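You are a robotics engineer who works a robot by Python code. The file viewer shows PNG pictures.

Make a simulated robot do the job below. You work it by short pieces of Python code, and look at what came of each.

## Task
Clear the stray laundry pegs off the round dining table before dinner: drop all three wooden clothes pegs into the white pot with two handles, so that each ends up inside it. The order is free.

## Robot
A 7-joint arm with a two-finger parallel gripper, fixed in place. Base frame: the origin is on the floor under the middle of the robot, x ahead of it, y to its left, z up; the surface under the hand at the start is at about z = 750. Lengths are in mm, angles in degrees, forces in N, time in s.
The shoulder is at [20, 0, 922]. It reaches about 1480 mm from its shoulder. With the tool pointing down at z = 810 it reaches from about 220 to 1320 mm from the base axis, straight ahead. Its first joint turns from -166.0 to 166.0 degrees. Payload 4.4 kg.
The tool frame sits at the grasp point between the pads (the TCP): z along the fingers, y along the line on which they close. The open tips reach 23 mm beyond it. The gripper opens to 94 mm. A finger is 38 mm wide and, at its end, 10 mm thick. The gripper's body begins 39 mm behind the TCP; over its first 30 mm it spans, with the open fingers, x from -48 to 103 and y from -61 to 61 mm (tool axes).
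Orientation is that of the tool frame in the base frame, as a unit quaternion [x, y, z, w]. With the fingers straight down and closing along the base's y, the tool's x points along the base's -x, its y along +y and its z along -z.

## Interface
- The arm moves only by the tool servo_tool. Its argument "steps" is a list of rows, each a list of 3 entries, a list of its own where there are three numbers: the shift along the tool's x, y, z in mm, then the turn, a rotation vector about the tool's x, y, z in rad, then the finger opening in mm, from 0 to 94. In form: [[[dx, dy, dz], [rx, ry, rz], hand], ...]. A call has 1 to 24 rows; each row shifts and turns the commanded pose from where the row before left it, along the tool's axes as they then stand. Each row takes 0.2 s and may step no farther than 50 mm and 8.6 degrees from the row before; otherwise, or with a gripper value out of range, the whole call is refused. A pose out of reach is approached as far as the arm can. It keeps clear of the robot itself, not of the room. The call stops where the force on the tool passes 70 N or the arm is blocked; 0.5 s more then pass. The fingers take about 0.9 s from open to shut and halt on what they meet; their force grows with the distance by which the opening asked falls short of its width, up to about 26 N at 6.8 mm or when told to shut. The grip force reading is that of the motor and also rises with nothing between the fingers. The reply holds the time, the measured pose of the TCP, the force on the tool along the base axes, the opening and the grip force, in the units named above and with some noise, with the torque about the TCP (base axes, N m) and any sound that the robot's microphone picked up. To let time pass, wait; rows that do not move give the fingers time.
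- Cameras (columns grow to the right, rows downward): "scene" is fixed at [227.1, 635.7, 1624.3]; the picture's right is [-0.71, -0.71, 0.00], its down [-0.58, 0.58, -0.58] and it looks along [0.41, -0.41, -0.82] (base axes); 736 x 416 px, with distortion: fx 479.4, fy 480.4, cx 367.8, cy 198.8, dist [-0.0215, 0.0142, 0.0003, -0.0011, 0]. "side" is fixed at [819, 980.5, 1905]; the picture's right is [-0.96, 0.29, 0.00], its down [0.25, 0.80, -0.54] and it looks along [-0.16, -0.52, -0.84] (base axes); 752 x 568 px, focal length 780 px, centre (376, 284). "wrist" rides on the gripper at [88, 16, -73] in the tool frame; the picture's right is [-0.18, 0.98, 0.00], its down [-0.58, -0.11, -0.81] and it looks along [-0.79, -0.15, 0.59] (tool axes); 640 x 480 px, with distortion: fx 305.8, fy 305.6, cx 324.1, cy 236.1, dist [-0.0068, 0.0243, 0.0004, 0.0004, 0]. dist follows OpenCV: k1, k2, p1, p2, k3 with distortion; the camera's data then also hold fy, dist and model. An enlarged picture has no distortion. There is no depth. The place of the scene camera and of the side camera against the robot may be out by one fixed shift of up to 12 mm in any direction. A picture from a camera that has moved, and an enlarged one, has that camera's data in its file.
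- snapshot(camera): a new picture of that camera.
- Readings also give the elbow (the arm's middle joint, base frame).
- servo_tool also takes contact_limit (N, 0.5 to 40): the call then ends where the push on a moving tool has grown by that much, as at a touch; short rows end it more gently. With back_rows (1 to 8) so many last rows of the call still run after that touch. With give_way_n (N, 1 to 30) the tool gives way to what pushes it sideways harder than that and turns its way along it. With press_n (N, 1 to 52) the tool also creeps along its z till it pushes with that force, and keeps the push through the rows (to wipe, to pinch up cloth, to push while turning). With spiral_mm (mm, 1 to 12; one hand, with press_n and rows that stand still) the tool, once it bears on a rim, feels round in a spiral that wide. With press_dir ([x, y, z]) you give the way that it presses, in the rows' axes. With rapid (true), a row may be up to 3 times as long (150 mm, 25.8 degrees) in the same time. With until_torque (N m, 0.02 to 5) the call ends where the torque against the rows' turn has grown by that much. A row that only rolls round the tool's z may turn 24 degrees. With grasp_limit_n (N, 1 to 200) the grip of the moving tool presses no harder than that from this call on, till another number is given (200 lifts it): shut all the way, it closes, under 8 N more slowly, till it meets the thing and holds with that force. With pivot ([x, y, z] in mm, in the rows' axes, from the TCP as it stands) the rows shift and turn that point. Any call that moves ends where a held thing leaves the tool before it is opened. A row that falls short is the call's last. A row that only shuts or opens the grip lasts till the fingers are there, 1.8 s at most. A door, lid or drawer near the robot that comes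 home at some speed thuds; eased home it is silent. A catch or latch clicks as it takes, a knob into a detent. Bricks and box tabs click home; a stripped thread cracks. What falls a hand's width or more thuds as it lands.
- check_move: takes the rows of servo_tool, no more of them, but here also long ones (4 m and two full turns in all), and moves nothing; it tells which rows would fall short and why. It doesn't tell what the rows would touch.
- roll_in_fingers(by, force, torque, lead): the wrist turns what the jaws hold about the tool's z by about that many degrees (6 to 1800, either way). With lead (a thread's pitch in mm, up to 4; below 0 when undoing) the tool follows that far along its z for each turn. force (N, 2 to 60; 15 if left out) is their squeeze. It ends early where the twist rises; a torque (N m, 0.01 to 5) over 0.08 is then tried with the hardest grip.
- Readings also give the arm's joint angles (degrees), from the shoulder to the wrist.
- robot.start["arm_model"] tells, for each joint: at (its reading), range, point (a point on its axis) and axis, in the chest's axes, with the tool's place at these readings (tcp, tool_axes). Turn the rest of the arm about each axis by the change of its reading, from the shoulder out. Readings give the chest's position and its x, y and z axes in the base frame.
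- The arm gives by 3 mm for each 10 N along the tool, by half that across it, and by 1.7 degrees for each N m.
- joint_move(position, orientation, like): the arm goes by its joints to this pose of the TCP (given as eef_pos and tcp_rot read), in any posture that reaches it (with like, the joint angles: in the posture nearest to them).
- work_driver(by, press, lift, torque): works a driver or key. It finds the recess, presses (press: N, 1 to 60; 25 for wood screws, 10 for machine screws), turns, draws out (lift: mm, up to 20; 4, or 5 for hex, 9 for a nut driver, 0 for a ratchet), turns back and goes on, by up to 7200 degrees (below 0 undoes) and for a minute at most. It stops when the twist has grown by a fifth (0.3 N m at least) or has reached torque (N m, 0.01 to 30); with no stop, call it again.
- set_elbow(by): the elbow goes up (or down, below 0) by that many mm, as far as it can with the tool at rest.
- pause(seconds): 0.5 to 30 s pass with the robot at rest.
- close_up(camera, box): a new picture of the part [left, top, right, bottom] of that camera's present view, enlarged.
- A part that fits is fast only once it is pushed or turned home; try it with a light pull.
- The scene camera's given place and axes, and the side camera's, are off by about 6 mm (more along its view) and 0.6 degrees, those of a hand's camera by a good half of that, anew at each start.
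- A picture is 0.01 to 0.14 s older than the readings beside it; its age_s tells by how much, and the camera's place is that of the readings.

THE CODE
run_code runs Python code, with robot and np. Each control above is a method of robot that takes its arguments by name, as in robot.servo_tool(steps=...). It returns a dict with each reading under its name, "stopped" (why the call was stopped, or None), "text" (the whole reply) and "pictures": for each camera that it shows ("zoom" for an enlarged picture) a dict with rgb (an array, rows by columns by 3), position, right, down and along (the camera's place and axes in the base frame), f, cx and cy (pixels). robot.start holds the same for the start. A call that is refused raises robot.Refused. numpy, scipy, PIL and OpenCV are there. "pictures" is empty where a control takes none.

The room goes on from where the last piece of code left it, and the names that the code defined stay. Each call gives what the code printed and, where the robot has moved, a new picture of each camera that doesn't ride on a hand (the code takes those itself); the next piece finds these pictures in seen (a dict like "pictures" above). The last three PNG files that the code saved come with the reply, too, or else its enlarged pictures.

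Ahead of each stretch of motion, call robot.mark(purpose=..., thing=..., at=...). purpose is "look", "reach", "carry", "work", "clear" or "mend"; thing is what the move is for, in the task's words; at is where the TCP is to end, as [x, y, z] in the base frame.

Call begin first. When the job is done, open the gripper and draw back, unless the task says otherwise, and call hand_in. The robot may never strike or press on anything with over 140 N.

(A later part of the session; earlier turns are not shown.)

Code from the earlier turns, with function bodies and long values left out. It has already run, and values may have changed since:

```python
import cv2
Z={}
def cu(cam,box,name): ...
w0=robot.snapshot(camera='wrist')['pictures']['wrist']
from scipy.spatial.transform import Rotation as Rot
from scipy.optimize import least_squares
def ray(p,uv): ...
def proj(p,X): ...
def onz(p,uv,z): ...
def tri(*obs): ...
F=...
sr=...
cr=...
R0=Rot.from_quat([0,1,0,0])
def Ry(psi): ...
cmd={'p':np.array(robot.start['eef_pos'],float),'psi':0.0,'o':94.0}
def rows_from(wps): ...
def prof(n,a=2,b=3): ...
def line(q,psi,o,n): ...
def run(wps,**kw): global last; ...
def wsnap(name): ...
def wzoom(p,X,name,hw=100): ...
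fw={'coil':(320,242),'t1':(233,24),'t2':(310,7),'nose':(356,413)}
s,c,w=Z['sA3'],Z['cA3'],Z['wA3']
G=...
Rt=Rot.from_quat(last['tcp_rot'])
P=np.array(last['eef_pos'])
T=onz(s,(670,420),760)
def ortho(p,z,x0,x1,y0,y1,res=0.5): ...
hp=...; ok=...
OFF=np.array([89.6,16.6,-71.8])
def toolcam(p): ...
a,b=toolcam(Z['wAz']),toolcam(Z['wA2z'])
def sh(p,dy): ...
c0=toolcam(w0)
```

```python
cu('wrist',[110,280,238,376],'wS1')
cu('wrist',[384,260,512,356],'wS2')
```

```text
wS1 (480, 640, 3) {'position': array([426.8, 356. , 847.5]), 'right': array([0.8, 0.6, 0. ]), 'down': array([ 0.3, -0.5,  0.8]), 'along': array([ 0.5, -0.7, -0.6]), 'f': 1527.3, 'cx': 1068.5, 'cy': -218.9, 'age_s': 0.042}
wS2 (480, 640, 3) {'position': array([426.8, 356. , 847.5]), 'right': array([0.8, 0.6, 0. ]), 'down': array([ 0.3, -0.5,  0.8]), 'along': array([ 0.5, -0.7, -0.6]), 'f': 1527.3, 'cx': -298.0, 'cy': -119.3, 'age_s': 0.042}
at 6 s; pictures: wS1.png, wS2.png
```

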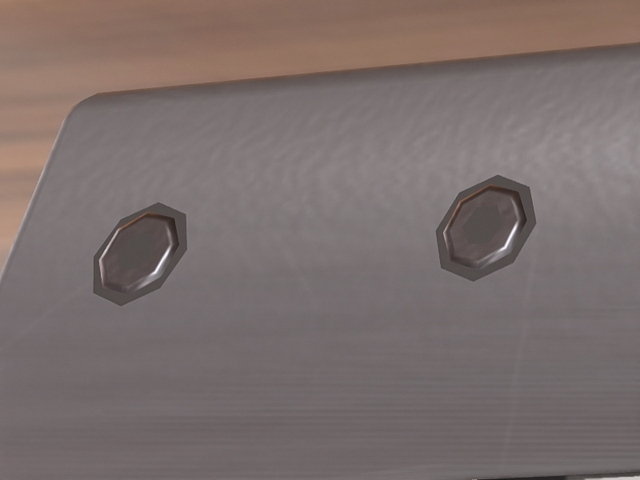

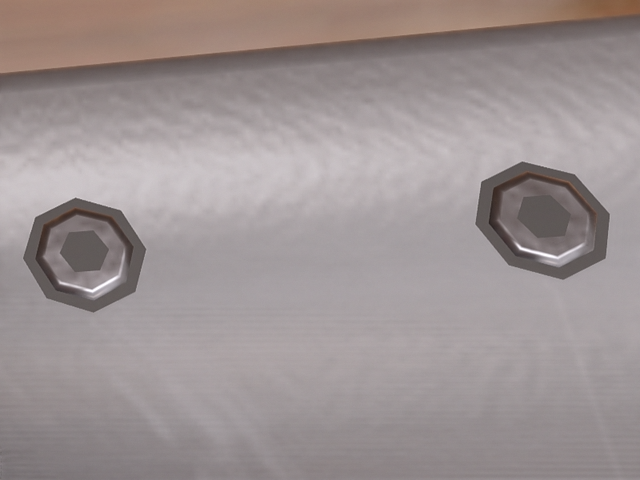

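```python
def camR(p): return np.stack([p['right'],p['down'],p['along']],1)
Rwc=R0.inv().as_matrix()@camR(w0)
def toolpose(p):
    R=Rot.from_matrix(camR(p)@Rwc.T); return p['position']-R.apply(OFF),R
TP=[toolpose(w0),toolpose(Z['wAz']),toolpose(Z['wA3'])]
print([t[0] for t in TP])
# obs: (picture, cam, pose index, kind, key, uv, sigma px)
OB=[]
for k in 'ABC':
    for n,(a,b) in F[k].items():
        sg=1.2 if n=='coil' else 3 if n!='nose' else 5
        OB+= [('s'+k,'s',0,k,n,a,sg),('c'+k,'c',0,k,n,b,sg)]
for k,a,b in(('A',(321,220),(393,148)),('B',(348,352),(290,207)),('C',(302,252),(360,131))):
    OB+=[('s'+k,'s',0,k,'wire2',a,1.5),('c'+k,'c',0,k,'wire2',b,1.5)]
for n,uv in {**fw,'wire2':(303,332)}.items(): OB.append(('wAz','w',1,'A',n,uv,1.5 if n in('coil','wire2') else 4))
for n,o in G.items():
    if n=='wire':continue
    for pic,cam,uv in zip(('sA3','cA3','wA3'),'scw',o):
        if uv: OB.append((pic,cam,2,'D',n,uv,1.5 if n in('coil','wire2') else 4))
for pic,cam,i,lst in(('wS1','w',2,{0:(140,254),1:(486,228)}),('wS2','w',2,{2:(84,254),3:(542,220)}),('cT','c',2,{0:(703,20),1:(557,22),2:(201,29),3:(54,31)}),('sT','s',2,{2:(375,120),3:(304,246)}),('cG','c',0,{3:(336,213),2:(375,187),1:(465,128)}),('sA2','s',1,{3:(462,290),2:(502,221)})):
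    for j,uv in lst.items(): OB.append((pic,cam,i,'S',j,uv,2.5))
for pic,i,y,uv in(('wAz',1,-21.35,(122,380)),('wAz',1,21.35,(486,320)),('wA2z',2,-0.75,(281,116)),('wA2z',2,0.75,(297,112))):
    OB.append((pic,'w',i,'T',y,uv,2))
def unpack(x):
    d={};i=0
    for n,l in(('s',6),('c',6),('w',6),('tp',3*len(TP)),('A',3),('B',3),('C',3),('D',3),('top',1),('peg',7),('scr',4),('tip',2)):
        d[n]=x[i:i+l];i+=l
    return d
def fixcam(p,cam,d,i=None):
    q=dict(p)
    if cam=='w':
        P,R=toolpose(p) if i is None else TP[i]
        dR=Rot.from_rotvec(R.apply(np.radians(d['w'][3:])));dp=R.apply(d['w'][:3])+(0 if i is None else d['tp'][3*i:3*i+3])
    else: dR=Rot.from_rotvec(np.radians(d[cam][3:]));dp=d[cam][:3]
    q['position']=p['position']+dp
    for k in('right','down','along'):q[k]=dR.apply(p[k])
    return q
def point(d,i,k,n):
    if k in 'ABCD':
        g=d['peg'];loc={'coil':[0,0,g[5]],'t1':[-g[0],-g[1],0],'t2':[-g[0],g[1],0],'nose':[g[2],0,-0.3],'wire2':[g[3],-g[4],g[6]]}[n]
        return np.array([d[k][0],d[k][1],d['top'][0]])+Rot.from_euler('z',d[k][2],degrees=True).apply(loc)
    P,R=TP[i];P=P+d['tp'][3*i:3*i+3]
    if k=='S':
        s=d['scr'];return P+R.apply([s[0],[-s[2],-s[1],s[1],s[2]][n],s[3]])
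    return P+R.apply([d['tip'][0],n,d['tip'][1]])
def res(x):
    d=unpack(x);r=[]
    for pic,cam,i,k,n,uv,sg in OB:
        r+=list((proj(fixcam(Z[pic],cam,d,i),point(d,i,k,n))-uv)/sg)
    for c in 'sc': r+=list(d[c][:3]/7)+list(d[c][3:]/0.4)
    r+=list(d['w'][:3]/2)+list(d['w'][3:]/0.25)+list(d['tp']/0.5)+list((d['tip']-[18.8,22.8])/0.5)+list((d['peg'][5:]-0.5)/0.5)
    return np.array(r)
x0=np.r_[np.zeros(27),476,286,-44.5,499,502,70,586,611,-5.5,424,319,-43,759,34,5.5,37,18,7,0.5,0.5,25,24,44,-45,19,23]
sol=least_squares(res,x0);D=unpack(sol.x);SD=unpack(np.sqrt(np.diag(np.linalg.inv(sol.jac.T@sol.jac))))
np.set_printoptions(precision=2,suppress=True)
print('rms',np.sqrt((sol.fun**2).mean()))
for k in D:print(k,D[k],SD[k])
def potfit():
    def rr(c):
        return np.concatenate([[np.linalg.norm(onz(fixcam(p,cam,D),u,c[2])[:2]-c[:2])-c[3] for u in pts] for p,cam,pts in((Z['sP'],'s',sr),(Z['cP'],'c',cr))])
    s=least_squares(rr,[894,420,848,48]);print('pot',s.x,s.fun.std());return s.x
pot=potfit()
for z in range(740,756):
    a,ua=ortho(fixcam(Z['wA'],'w',D,1),z,350,650,130,430);b,ub=ortho(fixcam(Z['wA2'],'w',D,2),z,350,650,130,430)
    m=cv2.erode((ok(ua,200,430)&ok(ub,180,380)).astype(np.uint8),np.ones((15,15)))>0
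    print(z,round(np.corrcoef(hp(a)[m],hp(b)[m])[0,1],3),end='; ')
```

```text
[array([ 618.5,  239.6, 1140.9]), array([479.7, 285.2, 838.2]), array([479.3, 281.6, 775.7])]
rms 0.46716316825325216
s [ 0.37 -6.08  0.81  0.13  0.02  0.35] [3.76 3.08 3.57 0.15 0.19 0.16]
c [  1.51  -2.12 -10.18   0.15  -0.16  -0.13] [3.15 2.91 1.68 0.16 0.17 0.18]
w [-1.66  0.88 -0.34  0.   -0.09  0.37] [0.68 0.25 0.74 0.09 0.18 0.16]
tp [ 0.02 -0.05  0.06 -0.37  0.24 -0.21  0.34 -0.15  0.2 ] [0.48 0.48 0.49 0.38 0.39 0.43 0.37 0.38 0.45]
A [478.72 283.6  -44.9 ] [0.59 0.69 0.39]
B [501.32 500.36  70.74] [0.8  0.76 0.46]
C [587.61 608.72  -5.38] [1.02 0.97 0.44]
D [426.28 317.71 -45.83] [0.58 0.67 0.46]
top [759.11] [1.11]
peg [34.22  5.53 37.52 17.02  6.33  0.77  0.26] [0.2  0.16 0.35 0.15 0.16 0.28 0.31]
scr [ 25.9   21.59  39.4  -47.34] [0.62 0.11 0.16 0.71]
tip [18.97 22.77] [0.47 0.49]
pot [898.96 414.05 838.1   49.03] 0.38649281483873454
740 0.054; 741 0.15; 742 0.265; 743 0.394; 744 0.532; 745 0.668; 746 0.79; 747 0.876; 748 0.915; 749 0.901; 750 0.835; 751 0.728; 752 0.594; 753 0.449; 754 0.312; 755 0.185;
at 6 s; pictures: none, as the robot has not moved
```

```python
g=np.array([427.0,317.0,774.0]);p0=cmd['p'].copy()
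robot.mark(purpose='mend',thing='first wooden clothes peg',at=g.tolist())
wps=[]
for s,z in((0.0,789),(0.2,800),(0.6,804),(0.92,800),(1,789),(1,779),(1,774)):
    q=p0+(g-p0)*s;q[2]=z;wps.append((q,-44.5-1.0*s,42))
r=run(wps)
p=wsnap('wD');wzoom(p,[426,318,760],'wDz',140)
```

```text
t: 7.6
eef_pos: [425.9, 317.6, 774.1]
tcp_rot: [0.386, 0.923, -0.003, -0.001]
force: [-0.3, -0.3, 0.0]
moment: [0.0, -0.01, 0.05]
opening: 42.4
grasp_force: 0.1
joint angles: [-38.1, 0.6, 34.0, 123.3, -0.4, 22.4, 83.9]
elbow: [203.5, 146.9, 1511.7]
joints allow a turn about the tool's z of: [80.0, -250.0]
chest position: [0.1, -0.2, 921.7]
chest axes: [[1.0, 0.0, 0.0], [0.0, 1.0, 0.0], [0.0, 0.0, 1.0]]
cmd {'p': array([427., 317., 774.]), 'psi': -45.5, 'o': 42} euler [ -0.36  -0.03 -45.39] stopped None
wDz (480, 640, 3) {'position': array([377.1, 392.4, 846.1]), 'right': array([ 0.83,  0.56, -0.  ]), 'down': array([ 0.33, -0.49,  0.81]), 'along': array([ 0.45, -0.67, -0.59]), 'f': 698.1, 'cx': 324.9, 'cy': 338.5, 'age_s': 0.039}
at 8 s; pictures: scene, side, wD.png, wDz.png
```

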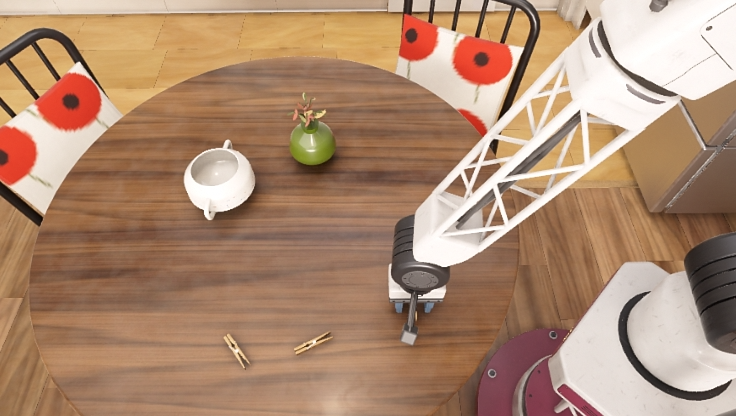

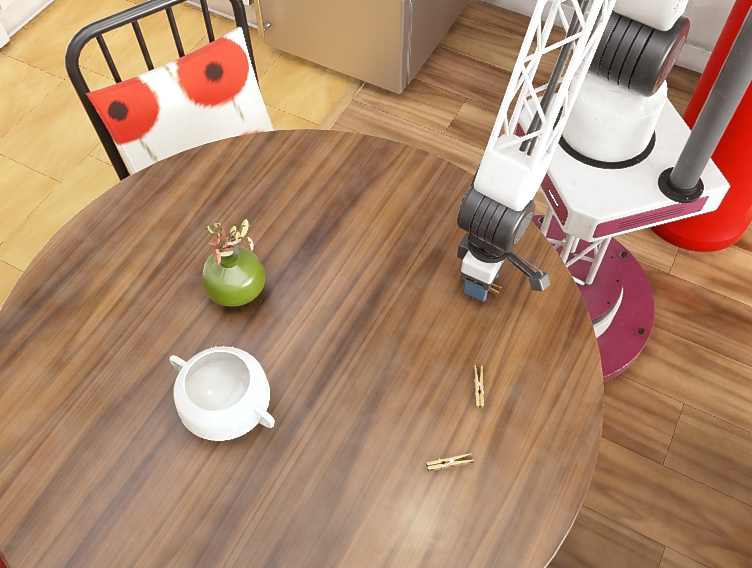

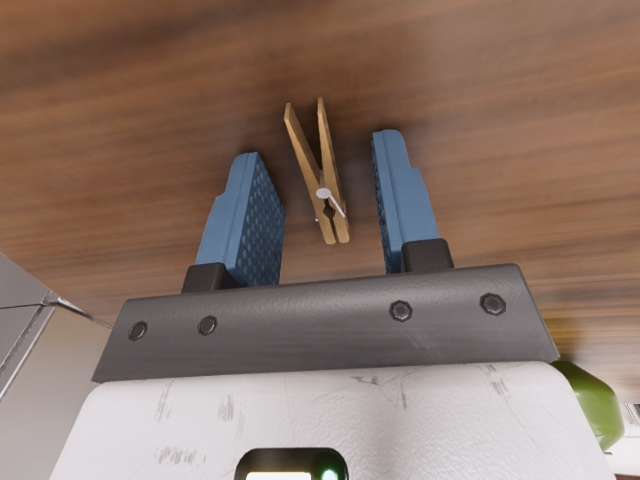

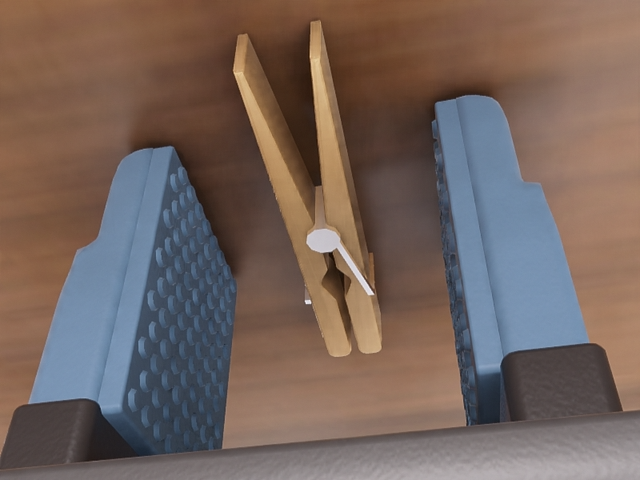

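```python
robot.mark(purpose='mend',thing='first wooden clothes peg',at=cmd['p'].tolist())
r=run([(cmd['p'],cmd['psi'],0)],grasp_limit_n=7.5)
p=wsnap('wD2');wzoom(p,[426,318,760],'wD2z',140)
```

```text
t: 10.2
eef_pos: [425.8, 317.3, 774.0]
tcp_rot: [0.387, 0.922, 0.002, 0.001]
force: [0.2, -0.3, -0.6]
mean force: [-0.09, -0.06, 0.11]
moment: [0.0, -0.02, 0.0]
opening: 11.7
grasp_force: 6.7
joint angles: [-38.0, 0.5, 34.1, 123.4, -0.3, 21.9, 83.8]
elbow: [205.4, 146.0, 1511.7]
joints allow a turn about the tool's z of: [80.0, -250.0]
chest position: [0.1, -0.2, 921.7]
chest axes: [[1.0, 0.0, 0.0], [0.0, 1.0, 0.0], [0.0, 0.0, 1.0]]
cmd {'p': array([427., 317., 774.]), 'psi': -45.5, 'o': 0} euler [  0.26  -0.02 -45.54] stopped None
wD2z (480, 640, 3) {'position': array([375.5, 391.3, 846.9]), 'right': array([0.83, 0.56, 0.  ]), 'down': array([ 0.33, -0.49,  0.81]), 'along': array([ 0.45, -0.67, -0.59]), 'f': 698.1, 'cx': 318.1, 'cy': 340.7, 'age_s': 0.033}
at 10 s; pictures: scene, side, wD2.png, wD2z.png
```

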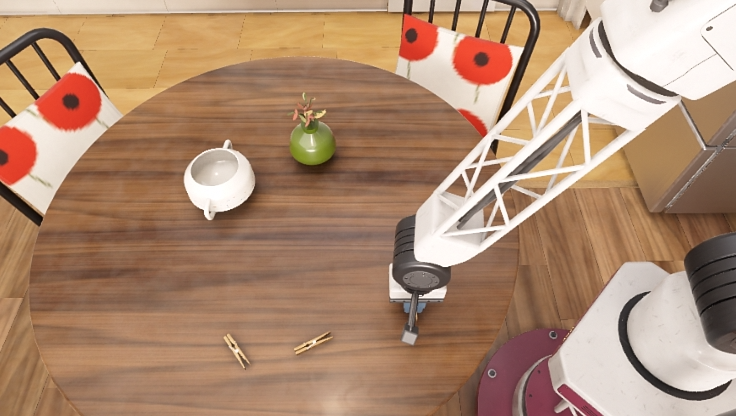

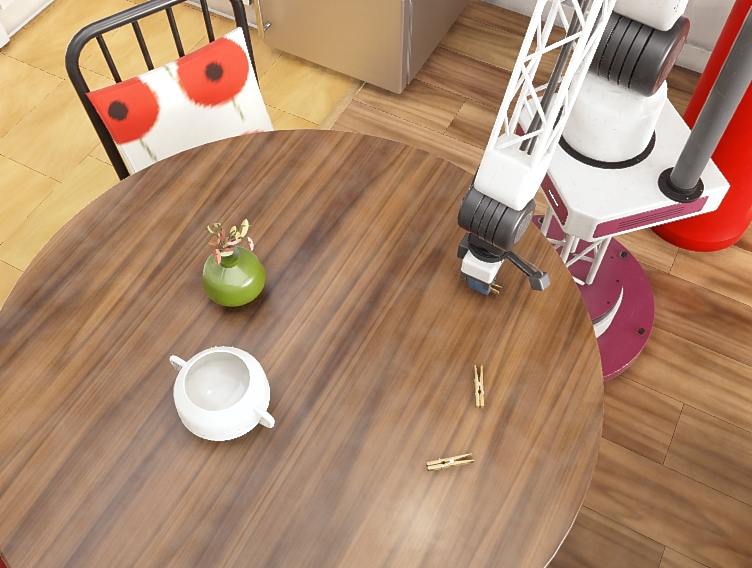

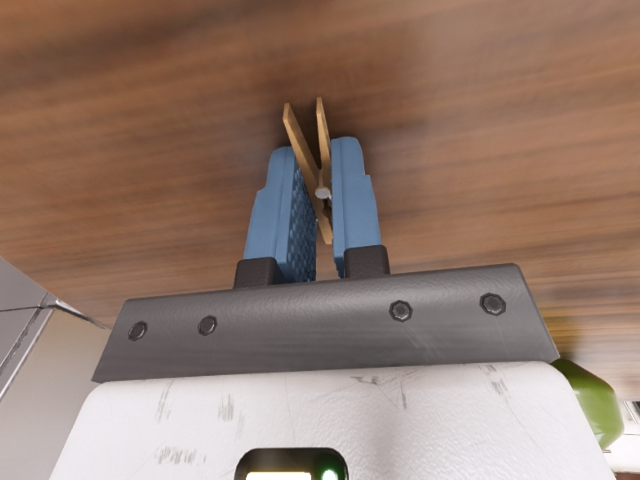

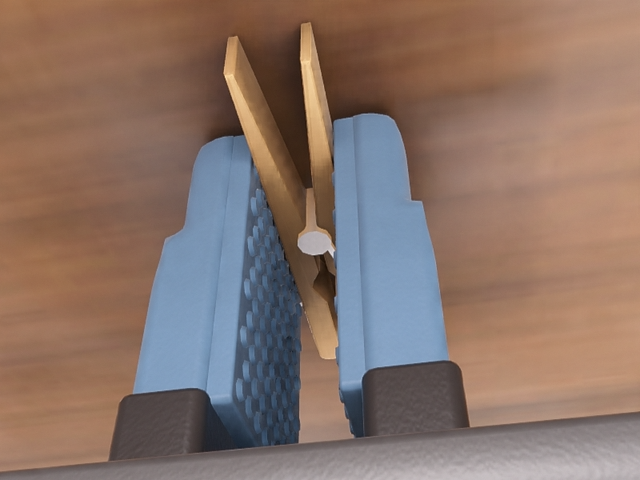

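```python
def arc(q,psi,o,h0,h1,step=46,fo=0.6):
    p0=cmd['p'].copy();q=np.array(q,float)
    C=[p0,p0+[0,0,h0],q+[0,0,h1],q]
    t=np.linspace(0,1,400)[:,None]
    B=(1-t)**3*C[0]+3*(1-t)**2*t*C[1]+3*(1-t)*t*t*C[2]+t**3*C[3]
    return follow(B,psi,o,step)
def follow(B,psi,o,step=46,d0=15):
    L=np.r_[0,np.cumsum(np.linalg.norm(np.diff(B,axis=0),axis=1))]
    for n in range(3,25):
        s=prof(n)*L[-1]
        u=np.clip((s-d0)/(L[-1]-d0),0,1)
        if np.diff(np.r_[0,s]).max()<=step and np.diff(np.r_[0,u]).max()*abs(psi-cmd['psi'])<8.4:break
    return [(np.array([np.interp(a,L,B[:,j]) for j in range(3)]),cmd['psi']+(psi-cmd['psi'])*b,o if b>0.25 else cmd['o']) for a,b in zip(s,u)]
wps=arc([898,414,886],-10,0,150,75)
print(np.array([w[0] for w in wps]).round())
print(robot.check_move(steps=rows_from(wps))['text'])
robot.mark(purpose='carry',thing='first wooden clothes peg into the white pot',at=[898,414,812])
r=run(wps)
p=wsnap('wP');cu('side',[152,318,292,424],'sP2');cu('scene',[130,115,290,205],'cP2')
```

```text
[[429. 317. 789.]
 [440. 320. 816.]
 [471. 326. 847.]
 [509. 334. 870.]
 [549. 342. 886.]
 [591. 351. 899.]
 [634. 360. 909.]
 [677. 368. 916.]
 [720. 377. 921.]
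 [764. 386. 924.]
 [807. 395. 923.]
 [851. 404. 917.]
 [881. 411. 907.]
 [896. 414. 894.]
 [898. 414. 886.]]
every row is in reach
t: 13.6
eef_pos: [897.1, 416.7, 883.4]
tcp_rot: [0.086, 0.996, 0.0, 0.002]
force: [0.1, -0.2, -0.4]
moment: [-0.01, -0.01, 0.0]
opening: 11.7
grasp_force: 6.2
joint angles: [-25.4, 29.2, 18.9, 79.9, -0.1, 51.8, 35.3]
elbow: [422.5, 189.6, 1408.4]
joints allow a turn about the tool's z of: [130.0, -200.0]
chest position: [0.1, -0.2, 921.7]
chest axes: [[1.0, -0.0001, 0.0], [0.0001, 1.0, 0.0], [0.0, 0.0, 1.0]]
cmd {'p': array([898., 414., 886.]), 'psi': np.float64(-10.0), 'o': 0} euler [ 0.02 -0.23 -9.87] stopped None
sP2 (568, 752, 3) {'position': array([ 819. ,  980.5, 1905. ]), 'right': array([-0.96,  0.29,  0.  ]), 'down': array([ 0.25,  0.8 , -0.54]), 'along': array([-0.16, -0.52, -0.84]), 'f': 4181.1, 'cx': 1201.2, 'cy': -182.2, 'age_s': 0.078}
cP2 (416, 736, 3) {'position': array([ 227.1,  635.7, 1624.3]), 'right': array([-0.71, -0.71,  0.  ]), 'down': array([-0.58,  0.58, -0.58]), 'along': array([ 0.41, -0.41, -0.82]), 'f': 2195.0, 'cx': 1092.2, 'cy': 386.1, 'age_s': 0.099}
at 14 s; pictures: scene, side, wP.png, sP2.png, cP2.png
```

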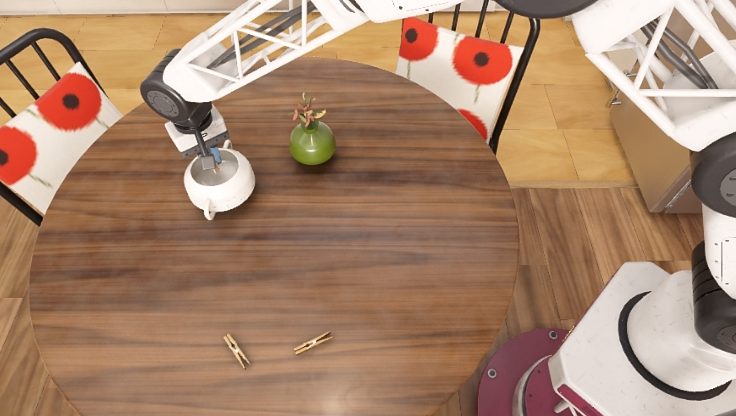

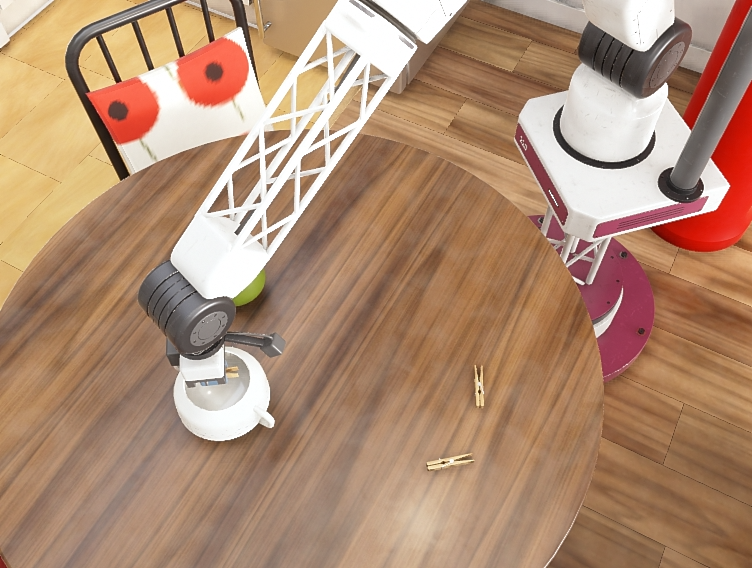

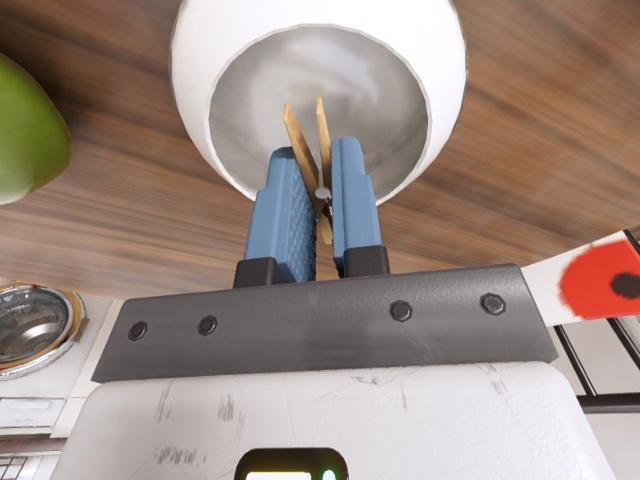

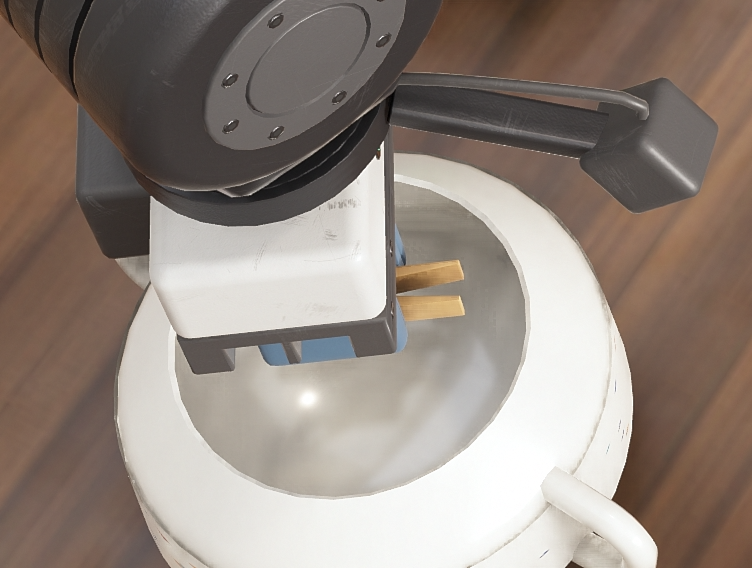

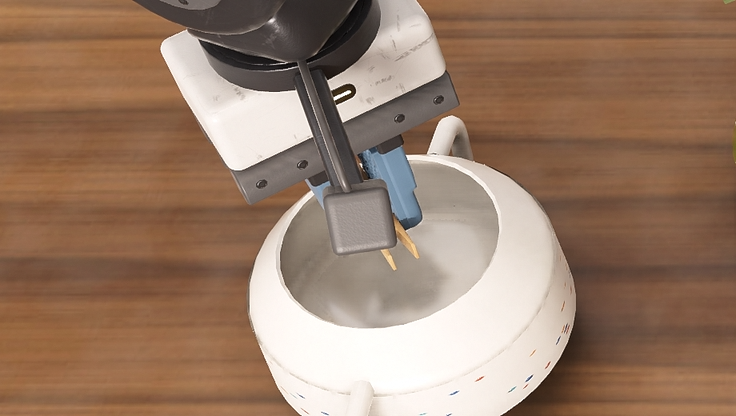

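```python
wr=[(209,120),(212,96),(224,70),(246,46),(275,32),(310,26),(345,29),(380,42),(408,66),(424,95),(428,125),(421,157),(405,180),(385,197),(214,150),(228,175),(245,192)]
wp=fixcam(Z['wP'],'w',D);print(toolpose(Z['wP'])[0])
for z in(832,835,838,841,844,848):
    P=np.array([onz(wp,u,z)[:2] for u in wr])
    s=least_squares(lambda c:np.linalg.norm(P-c[:2],axis=1)-c[2],[*P.mean(0),50]);print(z,s.x,s.fun.std())
P,R=toolpose(Z['wP']);s=D['scr']
for y,uv in zip([-s[2],-s[1],s[1],s[2]],[(438,99),(399,118),(302,164),(261,184)]):
    print(proj(fixcam(Z['cP2'],'c',D),P+R.apply([s[0],y,s[3]])),uv,proj(fixcam(Z['sP2'],'s',D),P+R.apply([s[0],y,s[3]])))
```

```text
[899.31 415.08 884.32]
832 [904.47 410.82  52.36] 0.28749852973206347
835 [902.32 411.7   51.1 ] 0.28055671544490307
838 [900.17 412.58  49.83] 0.27361490115775944
841 [898.02 413.47  48.57] 0.26667308687060504
844 [895.87 414.35  47.3 ] 0.25973127258344675
848 [893.01 415.53  45.62] 0.250475520200561
[442.43  98.  ] (438, 99) [387.43  43.5 ]
[403.42 116.43] (399, 118) [388.49 101.45]
[306.68 162.12] (302, 164) [391.11 246.24]
[265.9  181.38] (261, 184) [392.23 307.75]
at 14 s; pictures: none, as the robot has not moved
```

```python
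robot.mark(purpose='carry',thing='first wooden clothes peg into the white pot',at=[896.5,413,814])
r=run(line([896.5,413,814],-10,0,5))
if r['stopped'] is None and np.linalg.norm(r['force'])<4:
    robot.mark(purpose='clear',thing='first wooden clothes peg',at=[896.5,413,814])
    r=run([(cmd['p'],cmd['psi'],32)])
p=wsnap('wP2')
```

```text
t: 15.0
eef_pos: [894.2, 414.7, 812.4]
tcp_rot: [0.086, 0.996, 0.0, 0.003]
force: [-0.1, -0.1, -0.6]
moment: [0.02, -0.01, 0.02]
opening: 11.7
grasp_force: 6.1
joint angles: [-25.3, 31.5, 21.1, 80.1, -0.1, 47.2, 35.3]
elbow: [446.5, 203.4, 1377.1]
joints allow a turn about the tool's z of: [130.0, -200.0]
chest position: [0.1, -0.2, 921.7]
chest axes: [[1.0, 0.0, 0.0], [0.0, 1.0, 0.0], [0.0, 0.0, 1.0]]
cmd {'p': array([896.5, 413. , 814. ]), 'psi': np.float64(-10.0), 'o': 0} euler [ 0.03 -0.34 -9.87] stopped None
t: 15.7
eef_pos: [894.1, 414.6, 812.3]
tcp_rot: [0.086, 0.996, 0.0, 0.003]
force: [-0.3, 0.5, 0.1]
mean force: [0.08, 0.16, -0.26]
moment: [-0.04, -0.02, -0.01]
opening: 31.9
grasp_force: 0.0
joint angles: [-25.3, 31.5, 21.1, 80.1, -0.1, 47.2, 35.3]
elbow: [446.5, 203.4, 1377.1]
joints allow a turn about the tool's z of: [130.0, -200.0]
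chest position: [0.1, -0.2, 921.7]
chest axes: [[1.0, 0.0, 0.0], [0.0, 1.0, 0.0], [0.0, 0.0, 1.0]]
cmd {'p': array([896.5, 413. , 814. ]), 'psi': np.float64(-10.0), 'o': 32} euler [ 0.03 -0.34 -9.87] stopped None
at 16 s; pictures: scene, side, wP2.png
```

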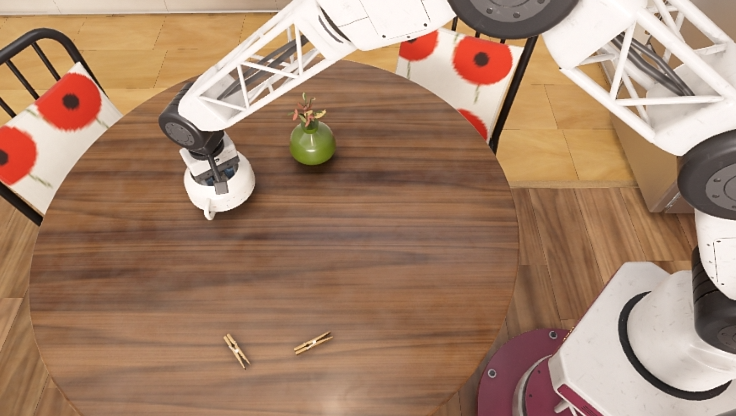

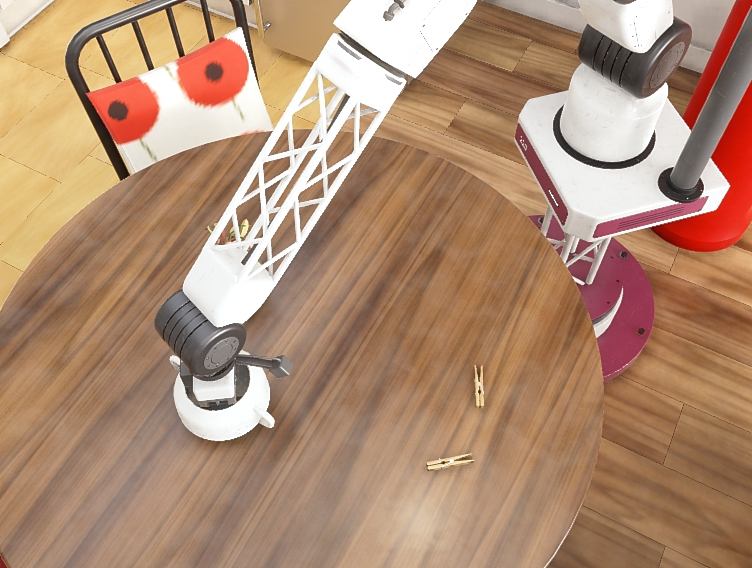

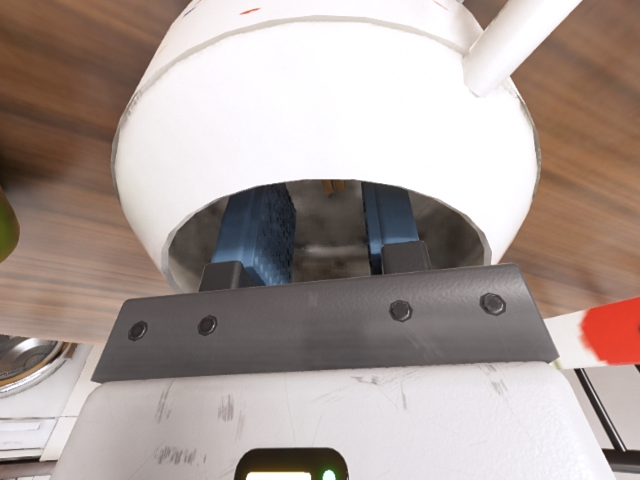

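```python
def bez(p0,q,h0,h1):
    p0=np.array(p0,float);q=np.array(q,float);C=[p0,p0+[0,0,h0],q+[0,0,h1],q];t=np.linspace(0,1,400)[:,None]
    return (1-t)**3*C[0]+3*(1-t)**2*t*C[1]+3*(1-t)*t*t*C[2]+t**3*C[3]
top=cmd['p'].copy();top[2]=878
B=np.vstack([cmd['p'],bez(top,[588.5,608.6,820],65,110)])
wps=follow(B,-5.4,42,d0=70)
print(np.array([[*w[0],w[1],w[2]] for w in wps]).round())
print(robot.check_move(steps=rows_from(wps))['text'])
robot.mark(purpose='reach',thing='second wooden clothes peg',at=[588.5,608.6,774])
r=run(wps)
p=wsnap('wC');wzoom(p,[588,609,760],'wCz',130);cu('side',[152,338,292,444],'sP3')
```

```text
[[896. 413. 828. -10.  32.]
 [896. 413. 856. -10.  32.]
 [888. 418. 895. -10.  32.]
 [855. 439. 910.  -9.  32.]
 [820. 462. 916.  -9.  32.]
 [784. 484. 917.  -8.  42.]
 [748. 507. 915.  -8.  42.]
 [713. 530. 910.  -7.  42.]
 [678. 552. 901.  -7.  42.]
 [644. 573. 888.  -7.  42.]
 [613. 593. 868.  -6.  42.]
 [595. 605. 846.  -6.  42.]
 [589. 608. 828.  -5.  42.]
 [588. 609. 820.  -5.  42.]]
every row is in reach
t: 19.0
eef_pos: [587.8, 609.0, 819.3]
tcp_rot: [0.047, 0.999, 0.002, -0.002]
force: [-0.2, -0.7, 0.5]
moment: [0.05, -0.01, -0.02]
opening: 41.8
grasp_force: 0.1
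joint angles: [-47.0, 21.0, 23.8, 95.2, 0.4, 39.9, 52.1]
elbow: [289.3, 288.1, 1444.9]
joints allow a turn about the tool's z of: [120.0, -220.0]
chest position: [0.1, -0.2, 921.7]
chest axes: [[1.0, 0.0001, 0.0], [-0.0001, 1.0, 0.0], [0.0, 0.0, 1.0]]
cmd {'p': array([588.5, 608.6, 820. ]), 'psi': np.float64(-5.4), 'o': 42} euler [ 0.22  0.24 -5.39] stopped None
wCz (480, 640, 3) {'position': array([501.6, 634.1, 891.5]), 'right': array([0.28, 0.96, 0.01]), 'down': array([ 0.57, -0.17,  0.8 ]), 'along': array([ 0.77, -0.22, -0.59]), 'f': 752.4, 'cx': 325.3, 'cy': 502.1, 'age_s': 0.031}
sP3 (568, 752, 3) {'position': array([ 819. ,  980.5, 1905. ]), 'right': array([-0.96,  0.29,  0.  ]), 'down': array([ 0.25,  0.8 , -0.54]), 'along': array([-0.16, -0.52, -0.84]), 'f': 4181.1, 'cx': 1201.2, 'cy': -289.4, 'age_s': 0.067}
at 19 s; pictures: scene, side, wC.png, wCz.png, sP3.png
```

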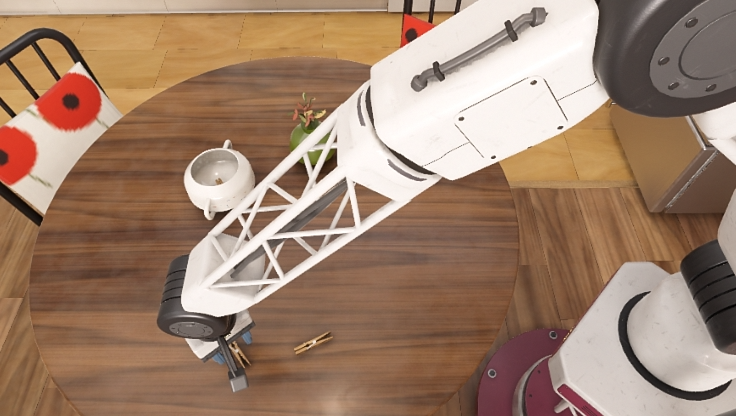

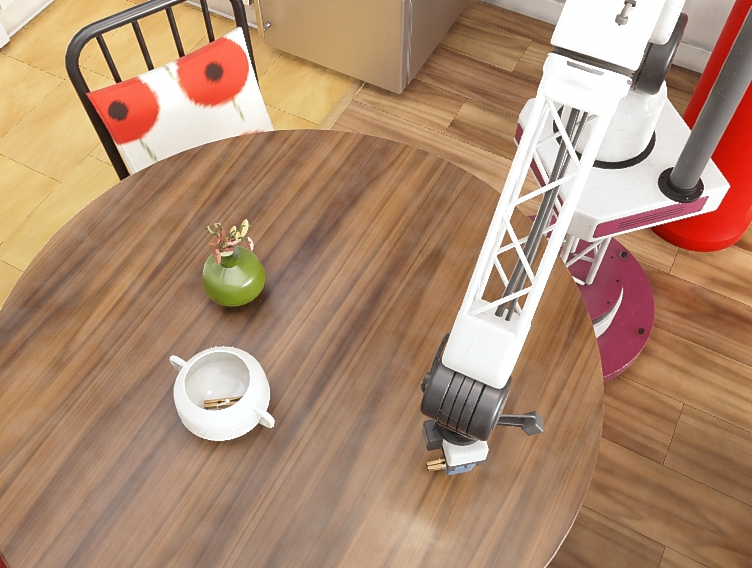

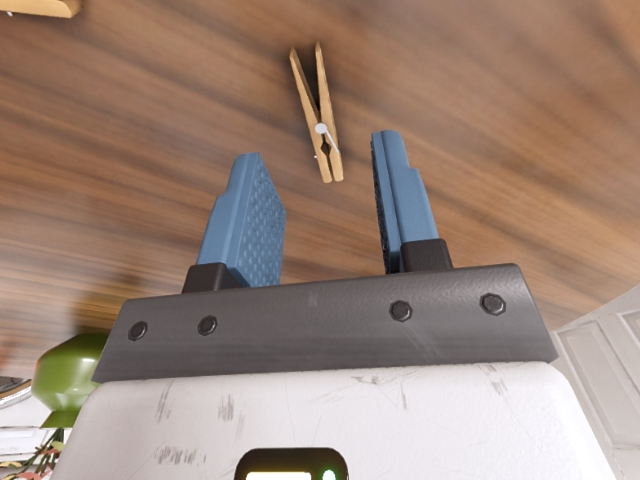

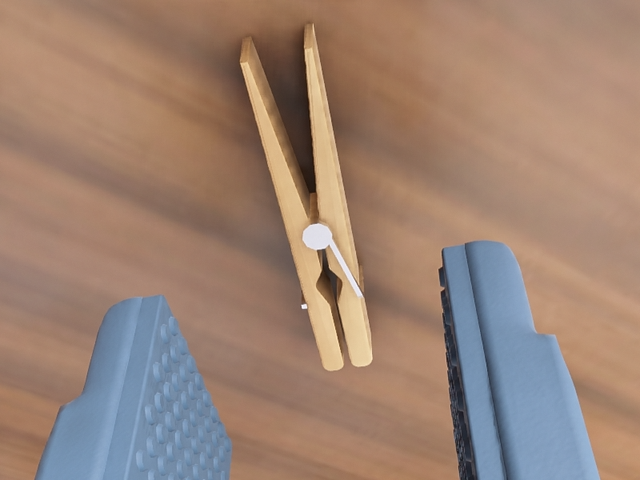

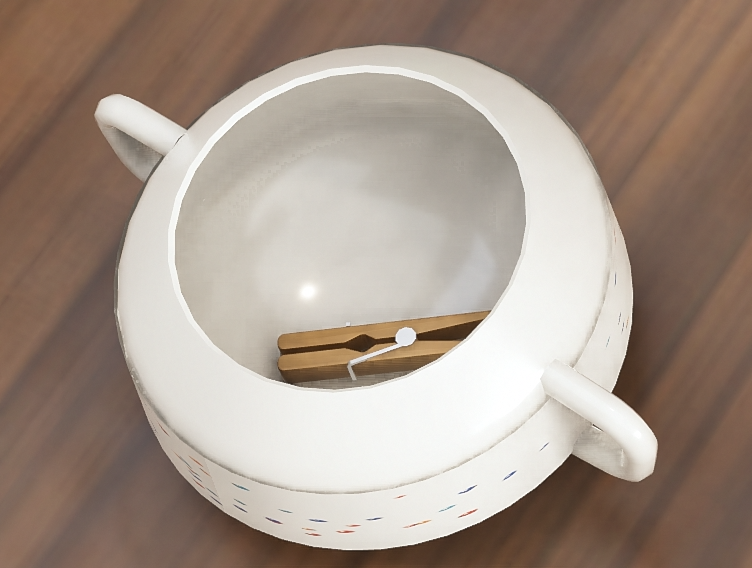

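```python
wp=fixcam(Z['wCz'],'w',D)
c=onz(wp,(317,236),759.9);t=(onz(wp,(243,62),759.1)+onz(wp,(308,49),759.1))/2;n=onz(wp,(348,368),759)
print(c,np.linalg.norm(n-t),np.degrees(np.arctan2(*(n-t)[1::-1])),toolpose(Z['wCz'])[0])
assert np.linalg.norm(c[:2]-[588,608.7])<4
g=[c[0]+1.5,c[1],774.2]
robot.mark(purpose='reach',thing='second wooden clothes peg',at=[float(v) for v in g])
r=run(line(g,-5.4,42,4))
p=wsnap('wC2')
```

```text
[588.7  608.63 759.9 ] 71.25149434595028 -5.369315305454363 [589.03 609.43 819.34]
t: 20.0
eef_pos: [590.0, 608.6, 774.3]
tcp_rot: [0.047, 0.999, 0.002, -0.002]
force: [0.1, -0.1, -0.3]
moment: [0.03, 0.01, 0.02]
opening: 41.8
grasp_force: 0.0
joint angles: [-46.9, 23.2, 25.2, 94.6, 0.4, 36.9, 52.0]
elbow: [305.8, 307.2, 1420.2]
joints allow a turn about the tool's z of: [120.0, -220.0]
chest position: [0.1, -0.2, 921.7]
chest axes: [[1.0, 0.0, 0.0], [0.0, 1.0, 0.0], [0.0, 0.0, 1.0]]
cmd {'p': array([590.2 , 608.63, 774.2 ]), 'psi': np.float64(-5.4), 'o': 42} euler [ 0.22  0.24 -5.39] stopped None
at 20 s; pictures: scene, side, wC2.png
```

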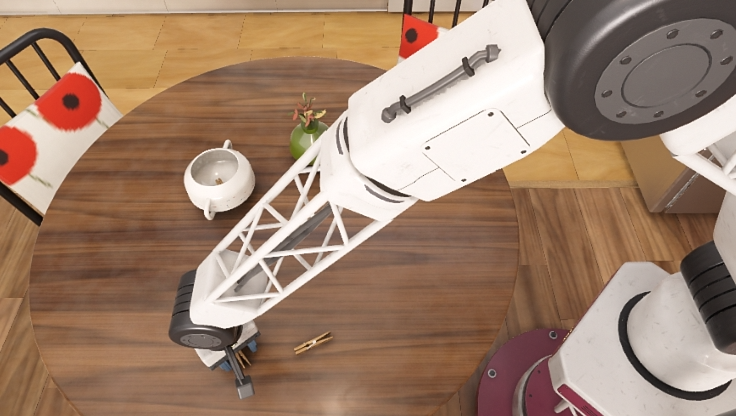

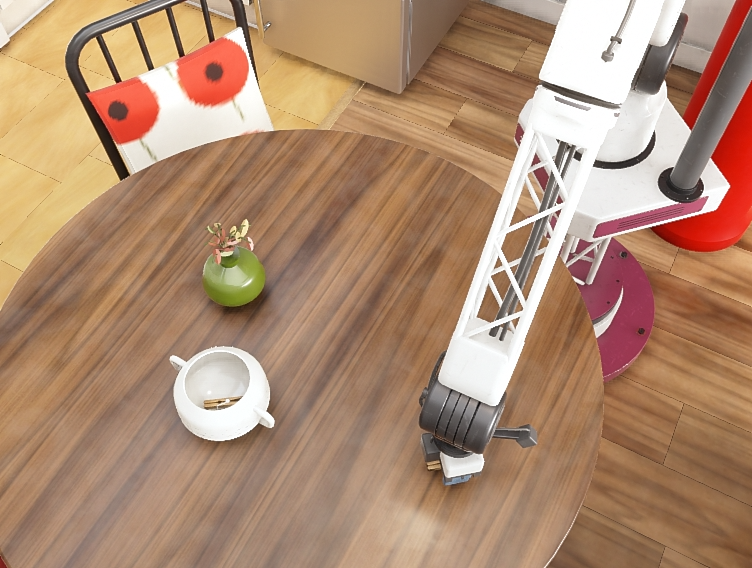

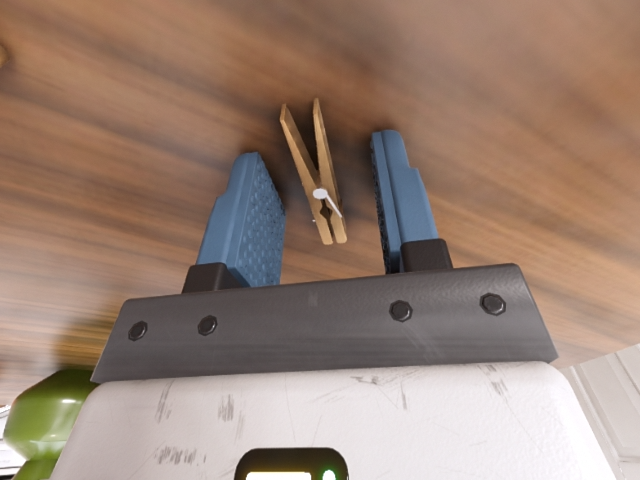

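```python
sp,cp=fixcam(Z['sP'],'s',D),fixcam(Z['cP'],'c',D)
print('handles',tri((sp,(553,366)),(cp,(316,292))),tri((sp,(110,100)),(cp,(404,27))),tri((sp,(645,440)),(cp,(308,365))))
r=run([(cmd['p'],cmd['psi'],0)],grasp_limit_n=7.5)
if 9<r['opening']<15 and r['grasp_force']>4:
    wps=arc([898,413,886],25,0,150,70)
    print(np.array([[*w[0],w[1]] for w in wps]).round())
    robot.mark(purpose='carry',thing='second wooden clothes peg into the white pot',at=[898,413,814])
    r=run(wps)
p=wsnap('wP3');print(toolpose(p)[0])
```

```text
handles (array([853.56, 465.21, 823.32]), [0.7, 0.7]) (array([960.02, 343.15, 817.74]), [0.8, 0.8]) (array([834.1 , 487.57, 809.12]), [0.4, 0.4])
t: 22.6
eef_pos: [590.5, 609.1, 774.4]
tcp_rot: [0.047, 0.999, 0.002, -0.002]
force: [-0.8, 0.2, 0.3]
mean force: [-0.05, 0.05, 0.13]
moment: [0.01, -0.01, -0.01]
opening: 11.8
grasp_force: 8.8
joint angles: [-46.9, 23.3, 25.2, 94.5, 0.4, 36.9, 52.0]
elbow: [307.5, 303.1, 1419.5]
joints allow a turn about the tool's z of: [120.0, -220.0]
chest position: [0.1, -0.2, 921.7]
chest axes: [[1.0, 0.0, 0.0], [0.0, 1.0, 0.0], [0.0, 0.0, 1.0]]
cmd {'p': array([590.2 , 608.63, 774.2 ]), 'psi': np.float64(-5.4), 'o': 0} euler [ 0.22  0.24 -5.39] stopped None
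[[591. 608. 788.  -5.]
 [599. 603. 815.  -3.]
 [621. 589. 849.  -0.]
 [650. 570. 874.   3.]
 [683. 550. 892.   6.]
 [717. 528. 905.   9.]
 [752. 506. 914.  12.]
 [788. 483. 920.  15.]
 [824. 460. 921.  18.]
 [860. 437. 917.  21.]
 [885. 421. 907.  23.]
 [897. 414. 894.  24.]
 [898. 413. 886.  25.]]
t: 25.7
eef_pos: [897.8, 412.7, 884.9]
tcp_rot: [-0.218, 0.976, 0.001, -0.002]
force: [1.5, 0.7, -0.3]
moment: [-0.06, -0.01, 0.03]
opening: 11.8
grasp_force: 8.9
joint angles: [-25.2, 29.3, 18.5, 80.2, 0.1, 52.2, 0.0]
elbow: [424.6, 193.5, 1408.7]
joints allow a turn about the tool's z of: [170.0, -170.0]
chest position: [0.1, -0.2, 921.7]
chest axes: [[1.0, -0.0001, 0.0], [0.0001, 1.0, 0.0], [0.0, 0.0, 1.0]]
cmd {'p': array([898., 413., 886.]), 'psi': np.float64(25.0), 'o': 0} euler [ 0.16  0.2  25.18] stopped None
[899.14 414.05 884.77]
at 26 s; pictures: scene, side, wP3.png
```

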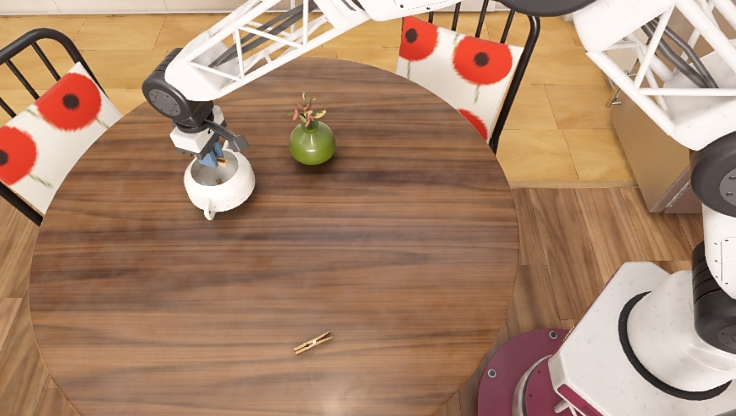

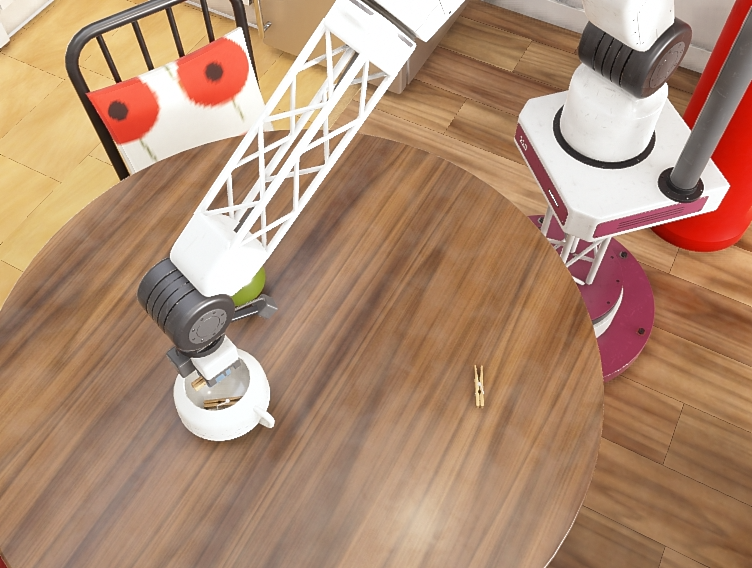

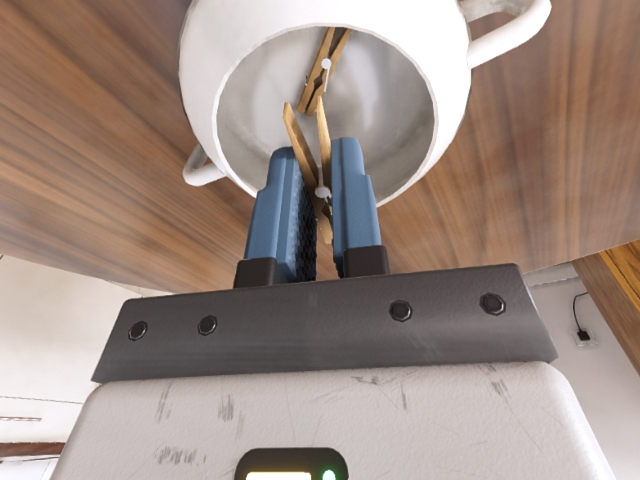

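```python
print('first peg coil',tri((fixcam(Z['wP3'],'w',D),(326,64)),(fixcam(Z['sP3'],'s',D),(405,336))))
robot.mark(purpose='carry',thing='second wooden clothes peg into the white pot',at=[898,413,814])
r=run(line([898,413,814],25,0,5))
if r['stopped'] is None and np.linalg.norm(r['force'])<4:
    robot.mark(purpose='clear',thing='second wooden clothes peg',at=[898,413,814])
    r=run([(cmd['p'],cmd['psi'],32)])
p=wsnap('wP4');cu('side',[432,350,526,420],'sB2')
```

```text
first peg coil (array([895.61, 415.  , 765.27]), [0.1, 0.1])
t: 26.9
eef_pos: [895.8, 413.5, 812.9]
tcp_rot: [-0.218, 0.976, 0.001, -0.003]
force: [-0.6, -0.4, -0.4]
moment: [0.0, -0.02, 0.01]
opening: 11.8
grasp_force: 8.4
joint angles: [-25.2, 32.0, 20.5, 80.0, 0.1, 47.8, 0.1]
elbow: [450.5, 202.6, 1377.6]
joints allow a turn about the tool's z of: [170.0, -170.0]
chest position: [0.1, -0.2, 921.7]
chest axes: [[1.0, 0.0, 0.0], [0.0, 1.0, 0.0], [0.0, 0.0, 1.0]]
cmd {'p': array([898., 413., 814.]), 'psi': np.float64(25.0), 'o': 0} euler [ 0.19  0.31 25.18] stopped None
t: 27.7
eef_pos: [897.2, 412.7, 813.9]
tcp_rot: [-0.218, 0.976, 0.001, -0.002]
force: [0.0, 0.3, -0.2]
mean force: [0.6, -0.18, -0.16]
moment: [0.01, 0.01, 0.02]
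opening: 31.4
grasp_force: 0.2
joint angles: [-25.2, 31.9, 20.6, 80.1, 0.1, 47.7, 0.1]
elbow: [451.8, 202.1, 1377.2]
joints allow a turn about the tool's z of: [170.0, -170.0]
chest position: [0.1, -0.2, 921.7]
chest axes: [[1.0, 0.0, 0.0], [0.0, 1.0, 0.0], [0.0, 0.0, 1.0]]
cmd {'p': array([898., 413., 814.]), 'psi': np.float64(25.0), 'o': 32} euler [ 0.16  0.2  25.18] stopped None
sB2 (568, 752, 3) {'position': array([ 819. ,  980.5, 1905. ]), 'right': array([-0.96,  0.29,  0.  ]), 'down': array([ 0.25,  0.8 , -0.54]), 'along': array([-0.16, -0.52, -0.84]), 'f': 6242.3, 'cx': -448.0, 'cy': -524.0, 'age_s': 0.065}
at 28 s; pictures: scene, side, wP4.png, sB2.png
```

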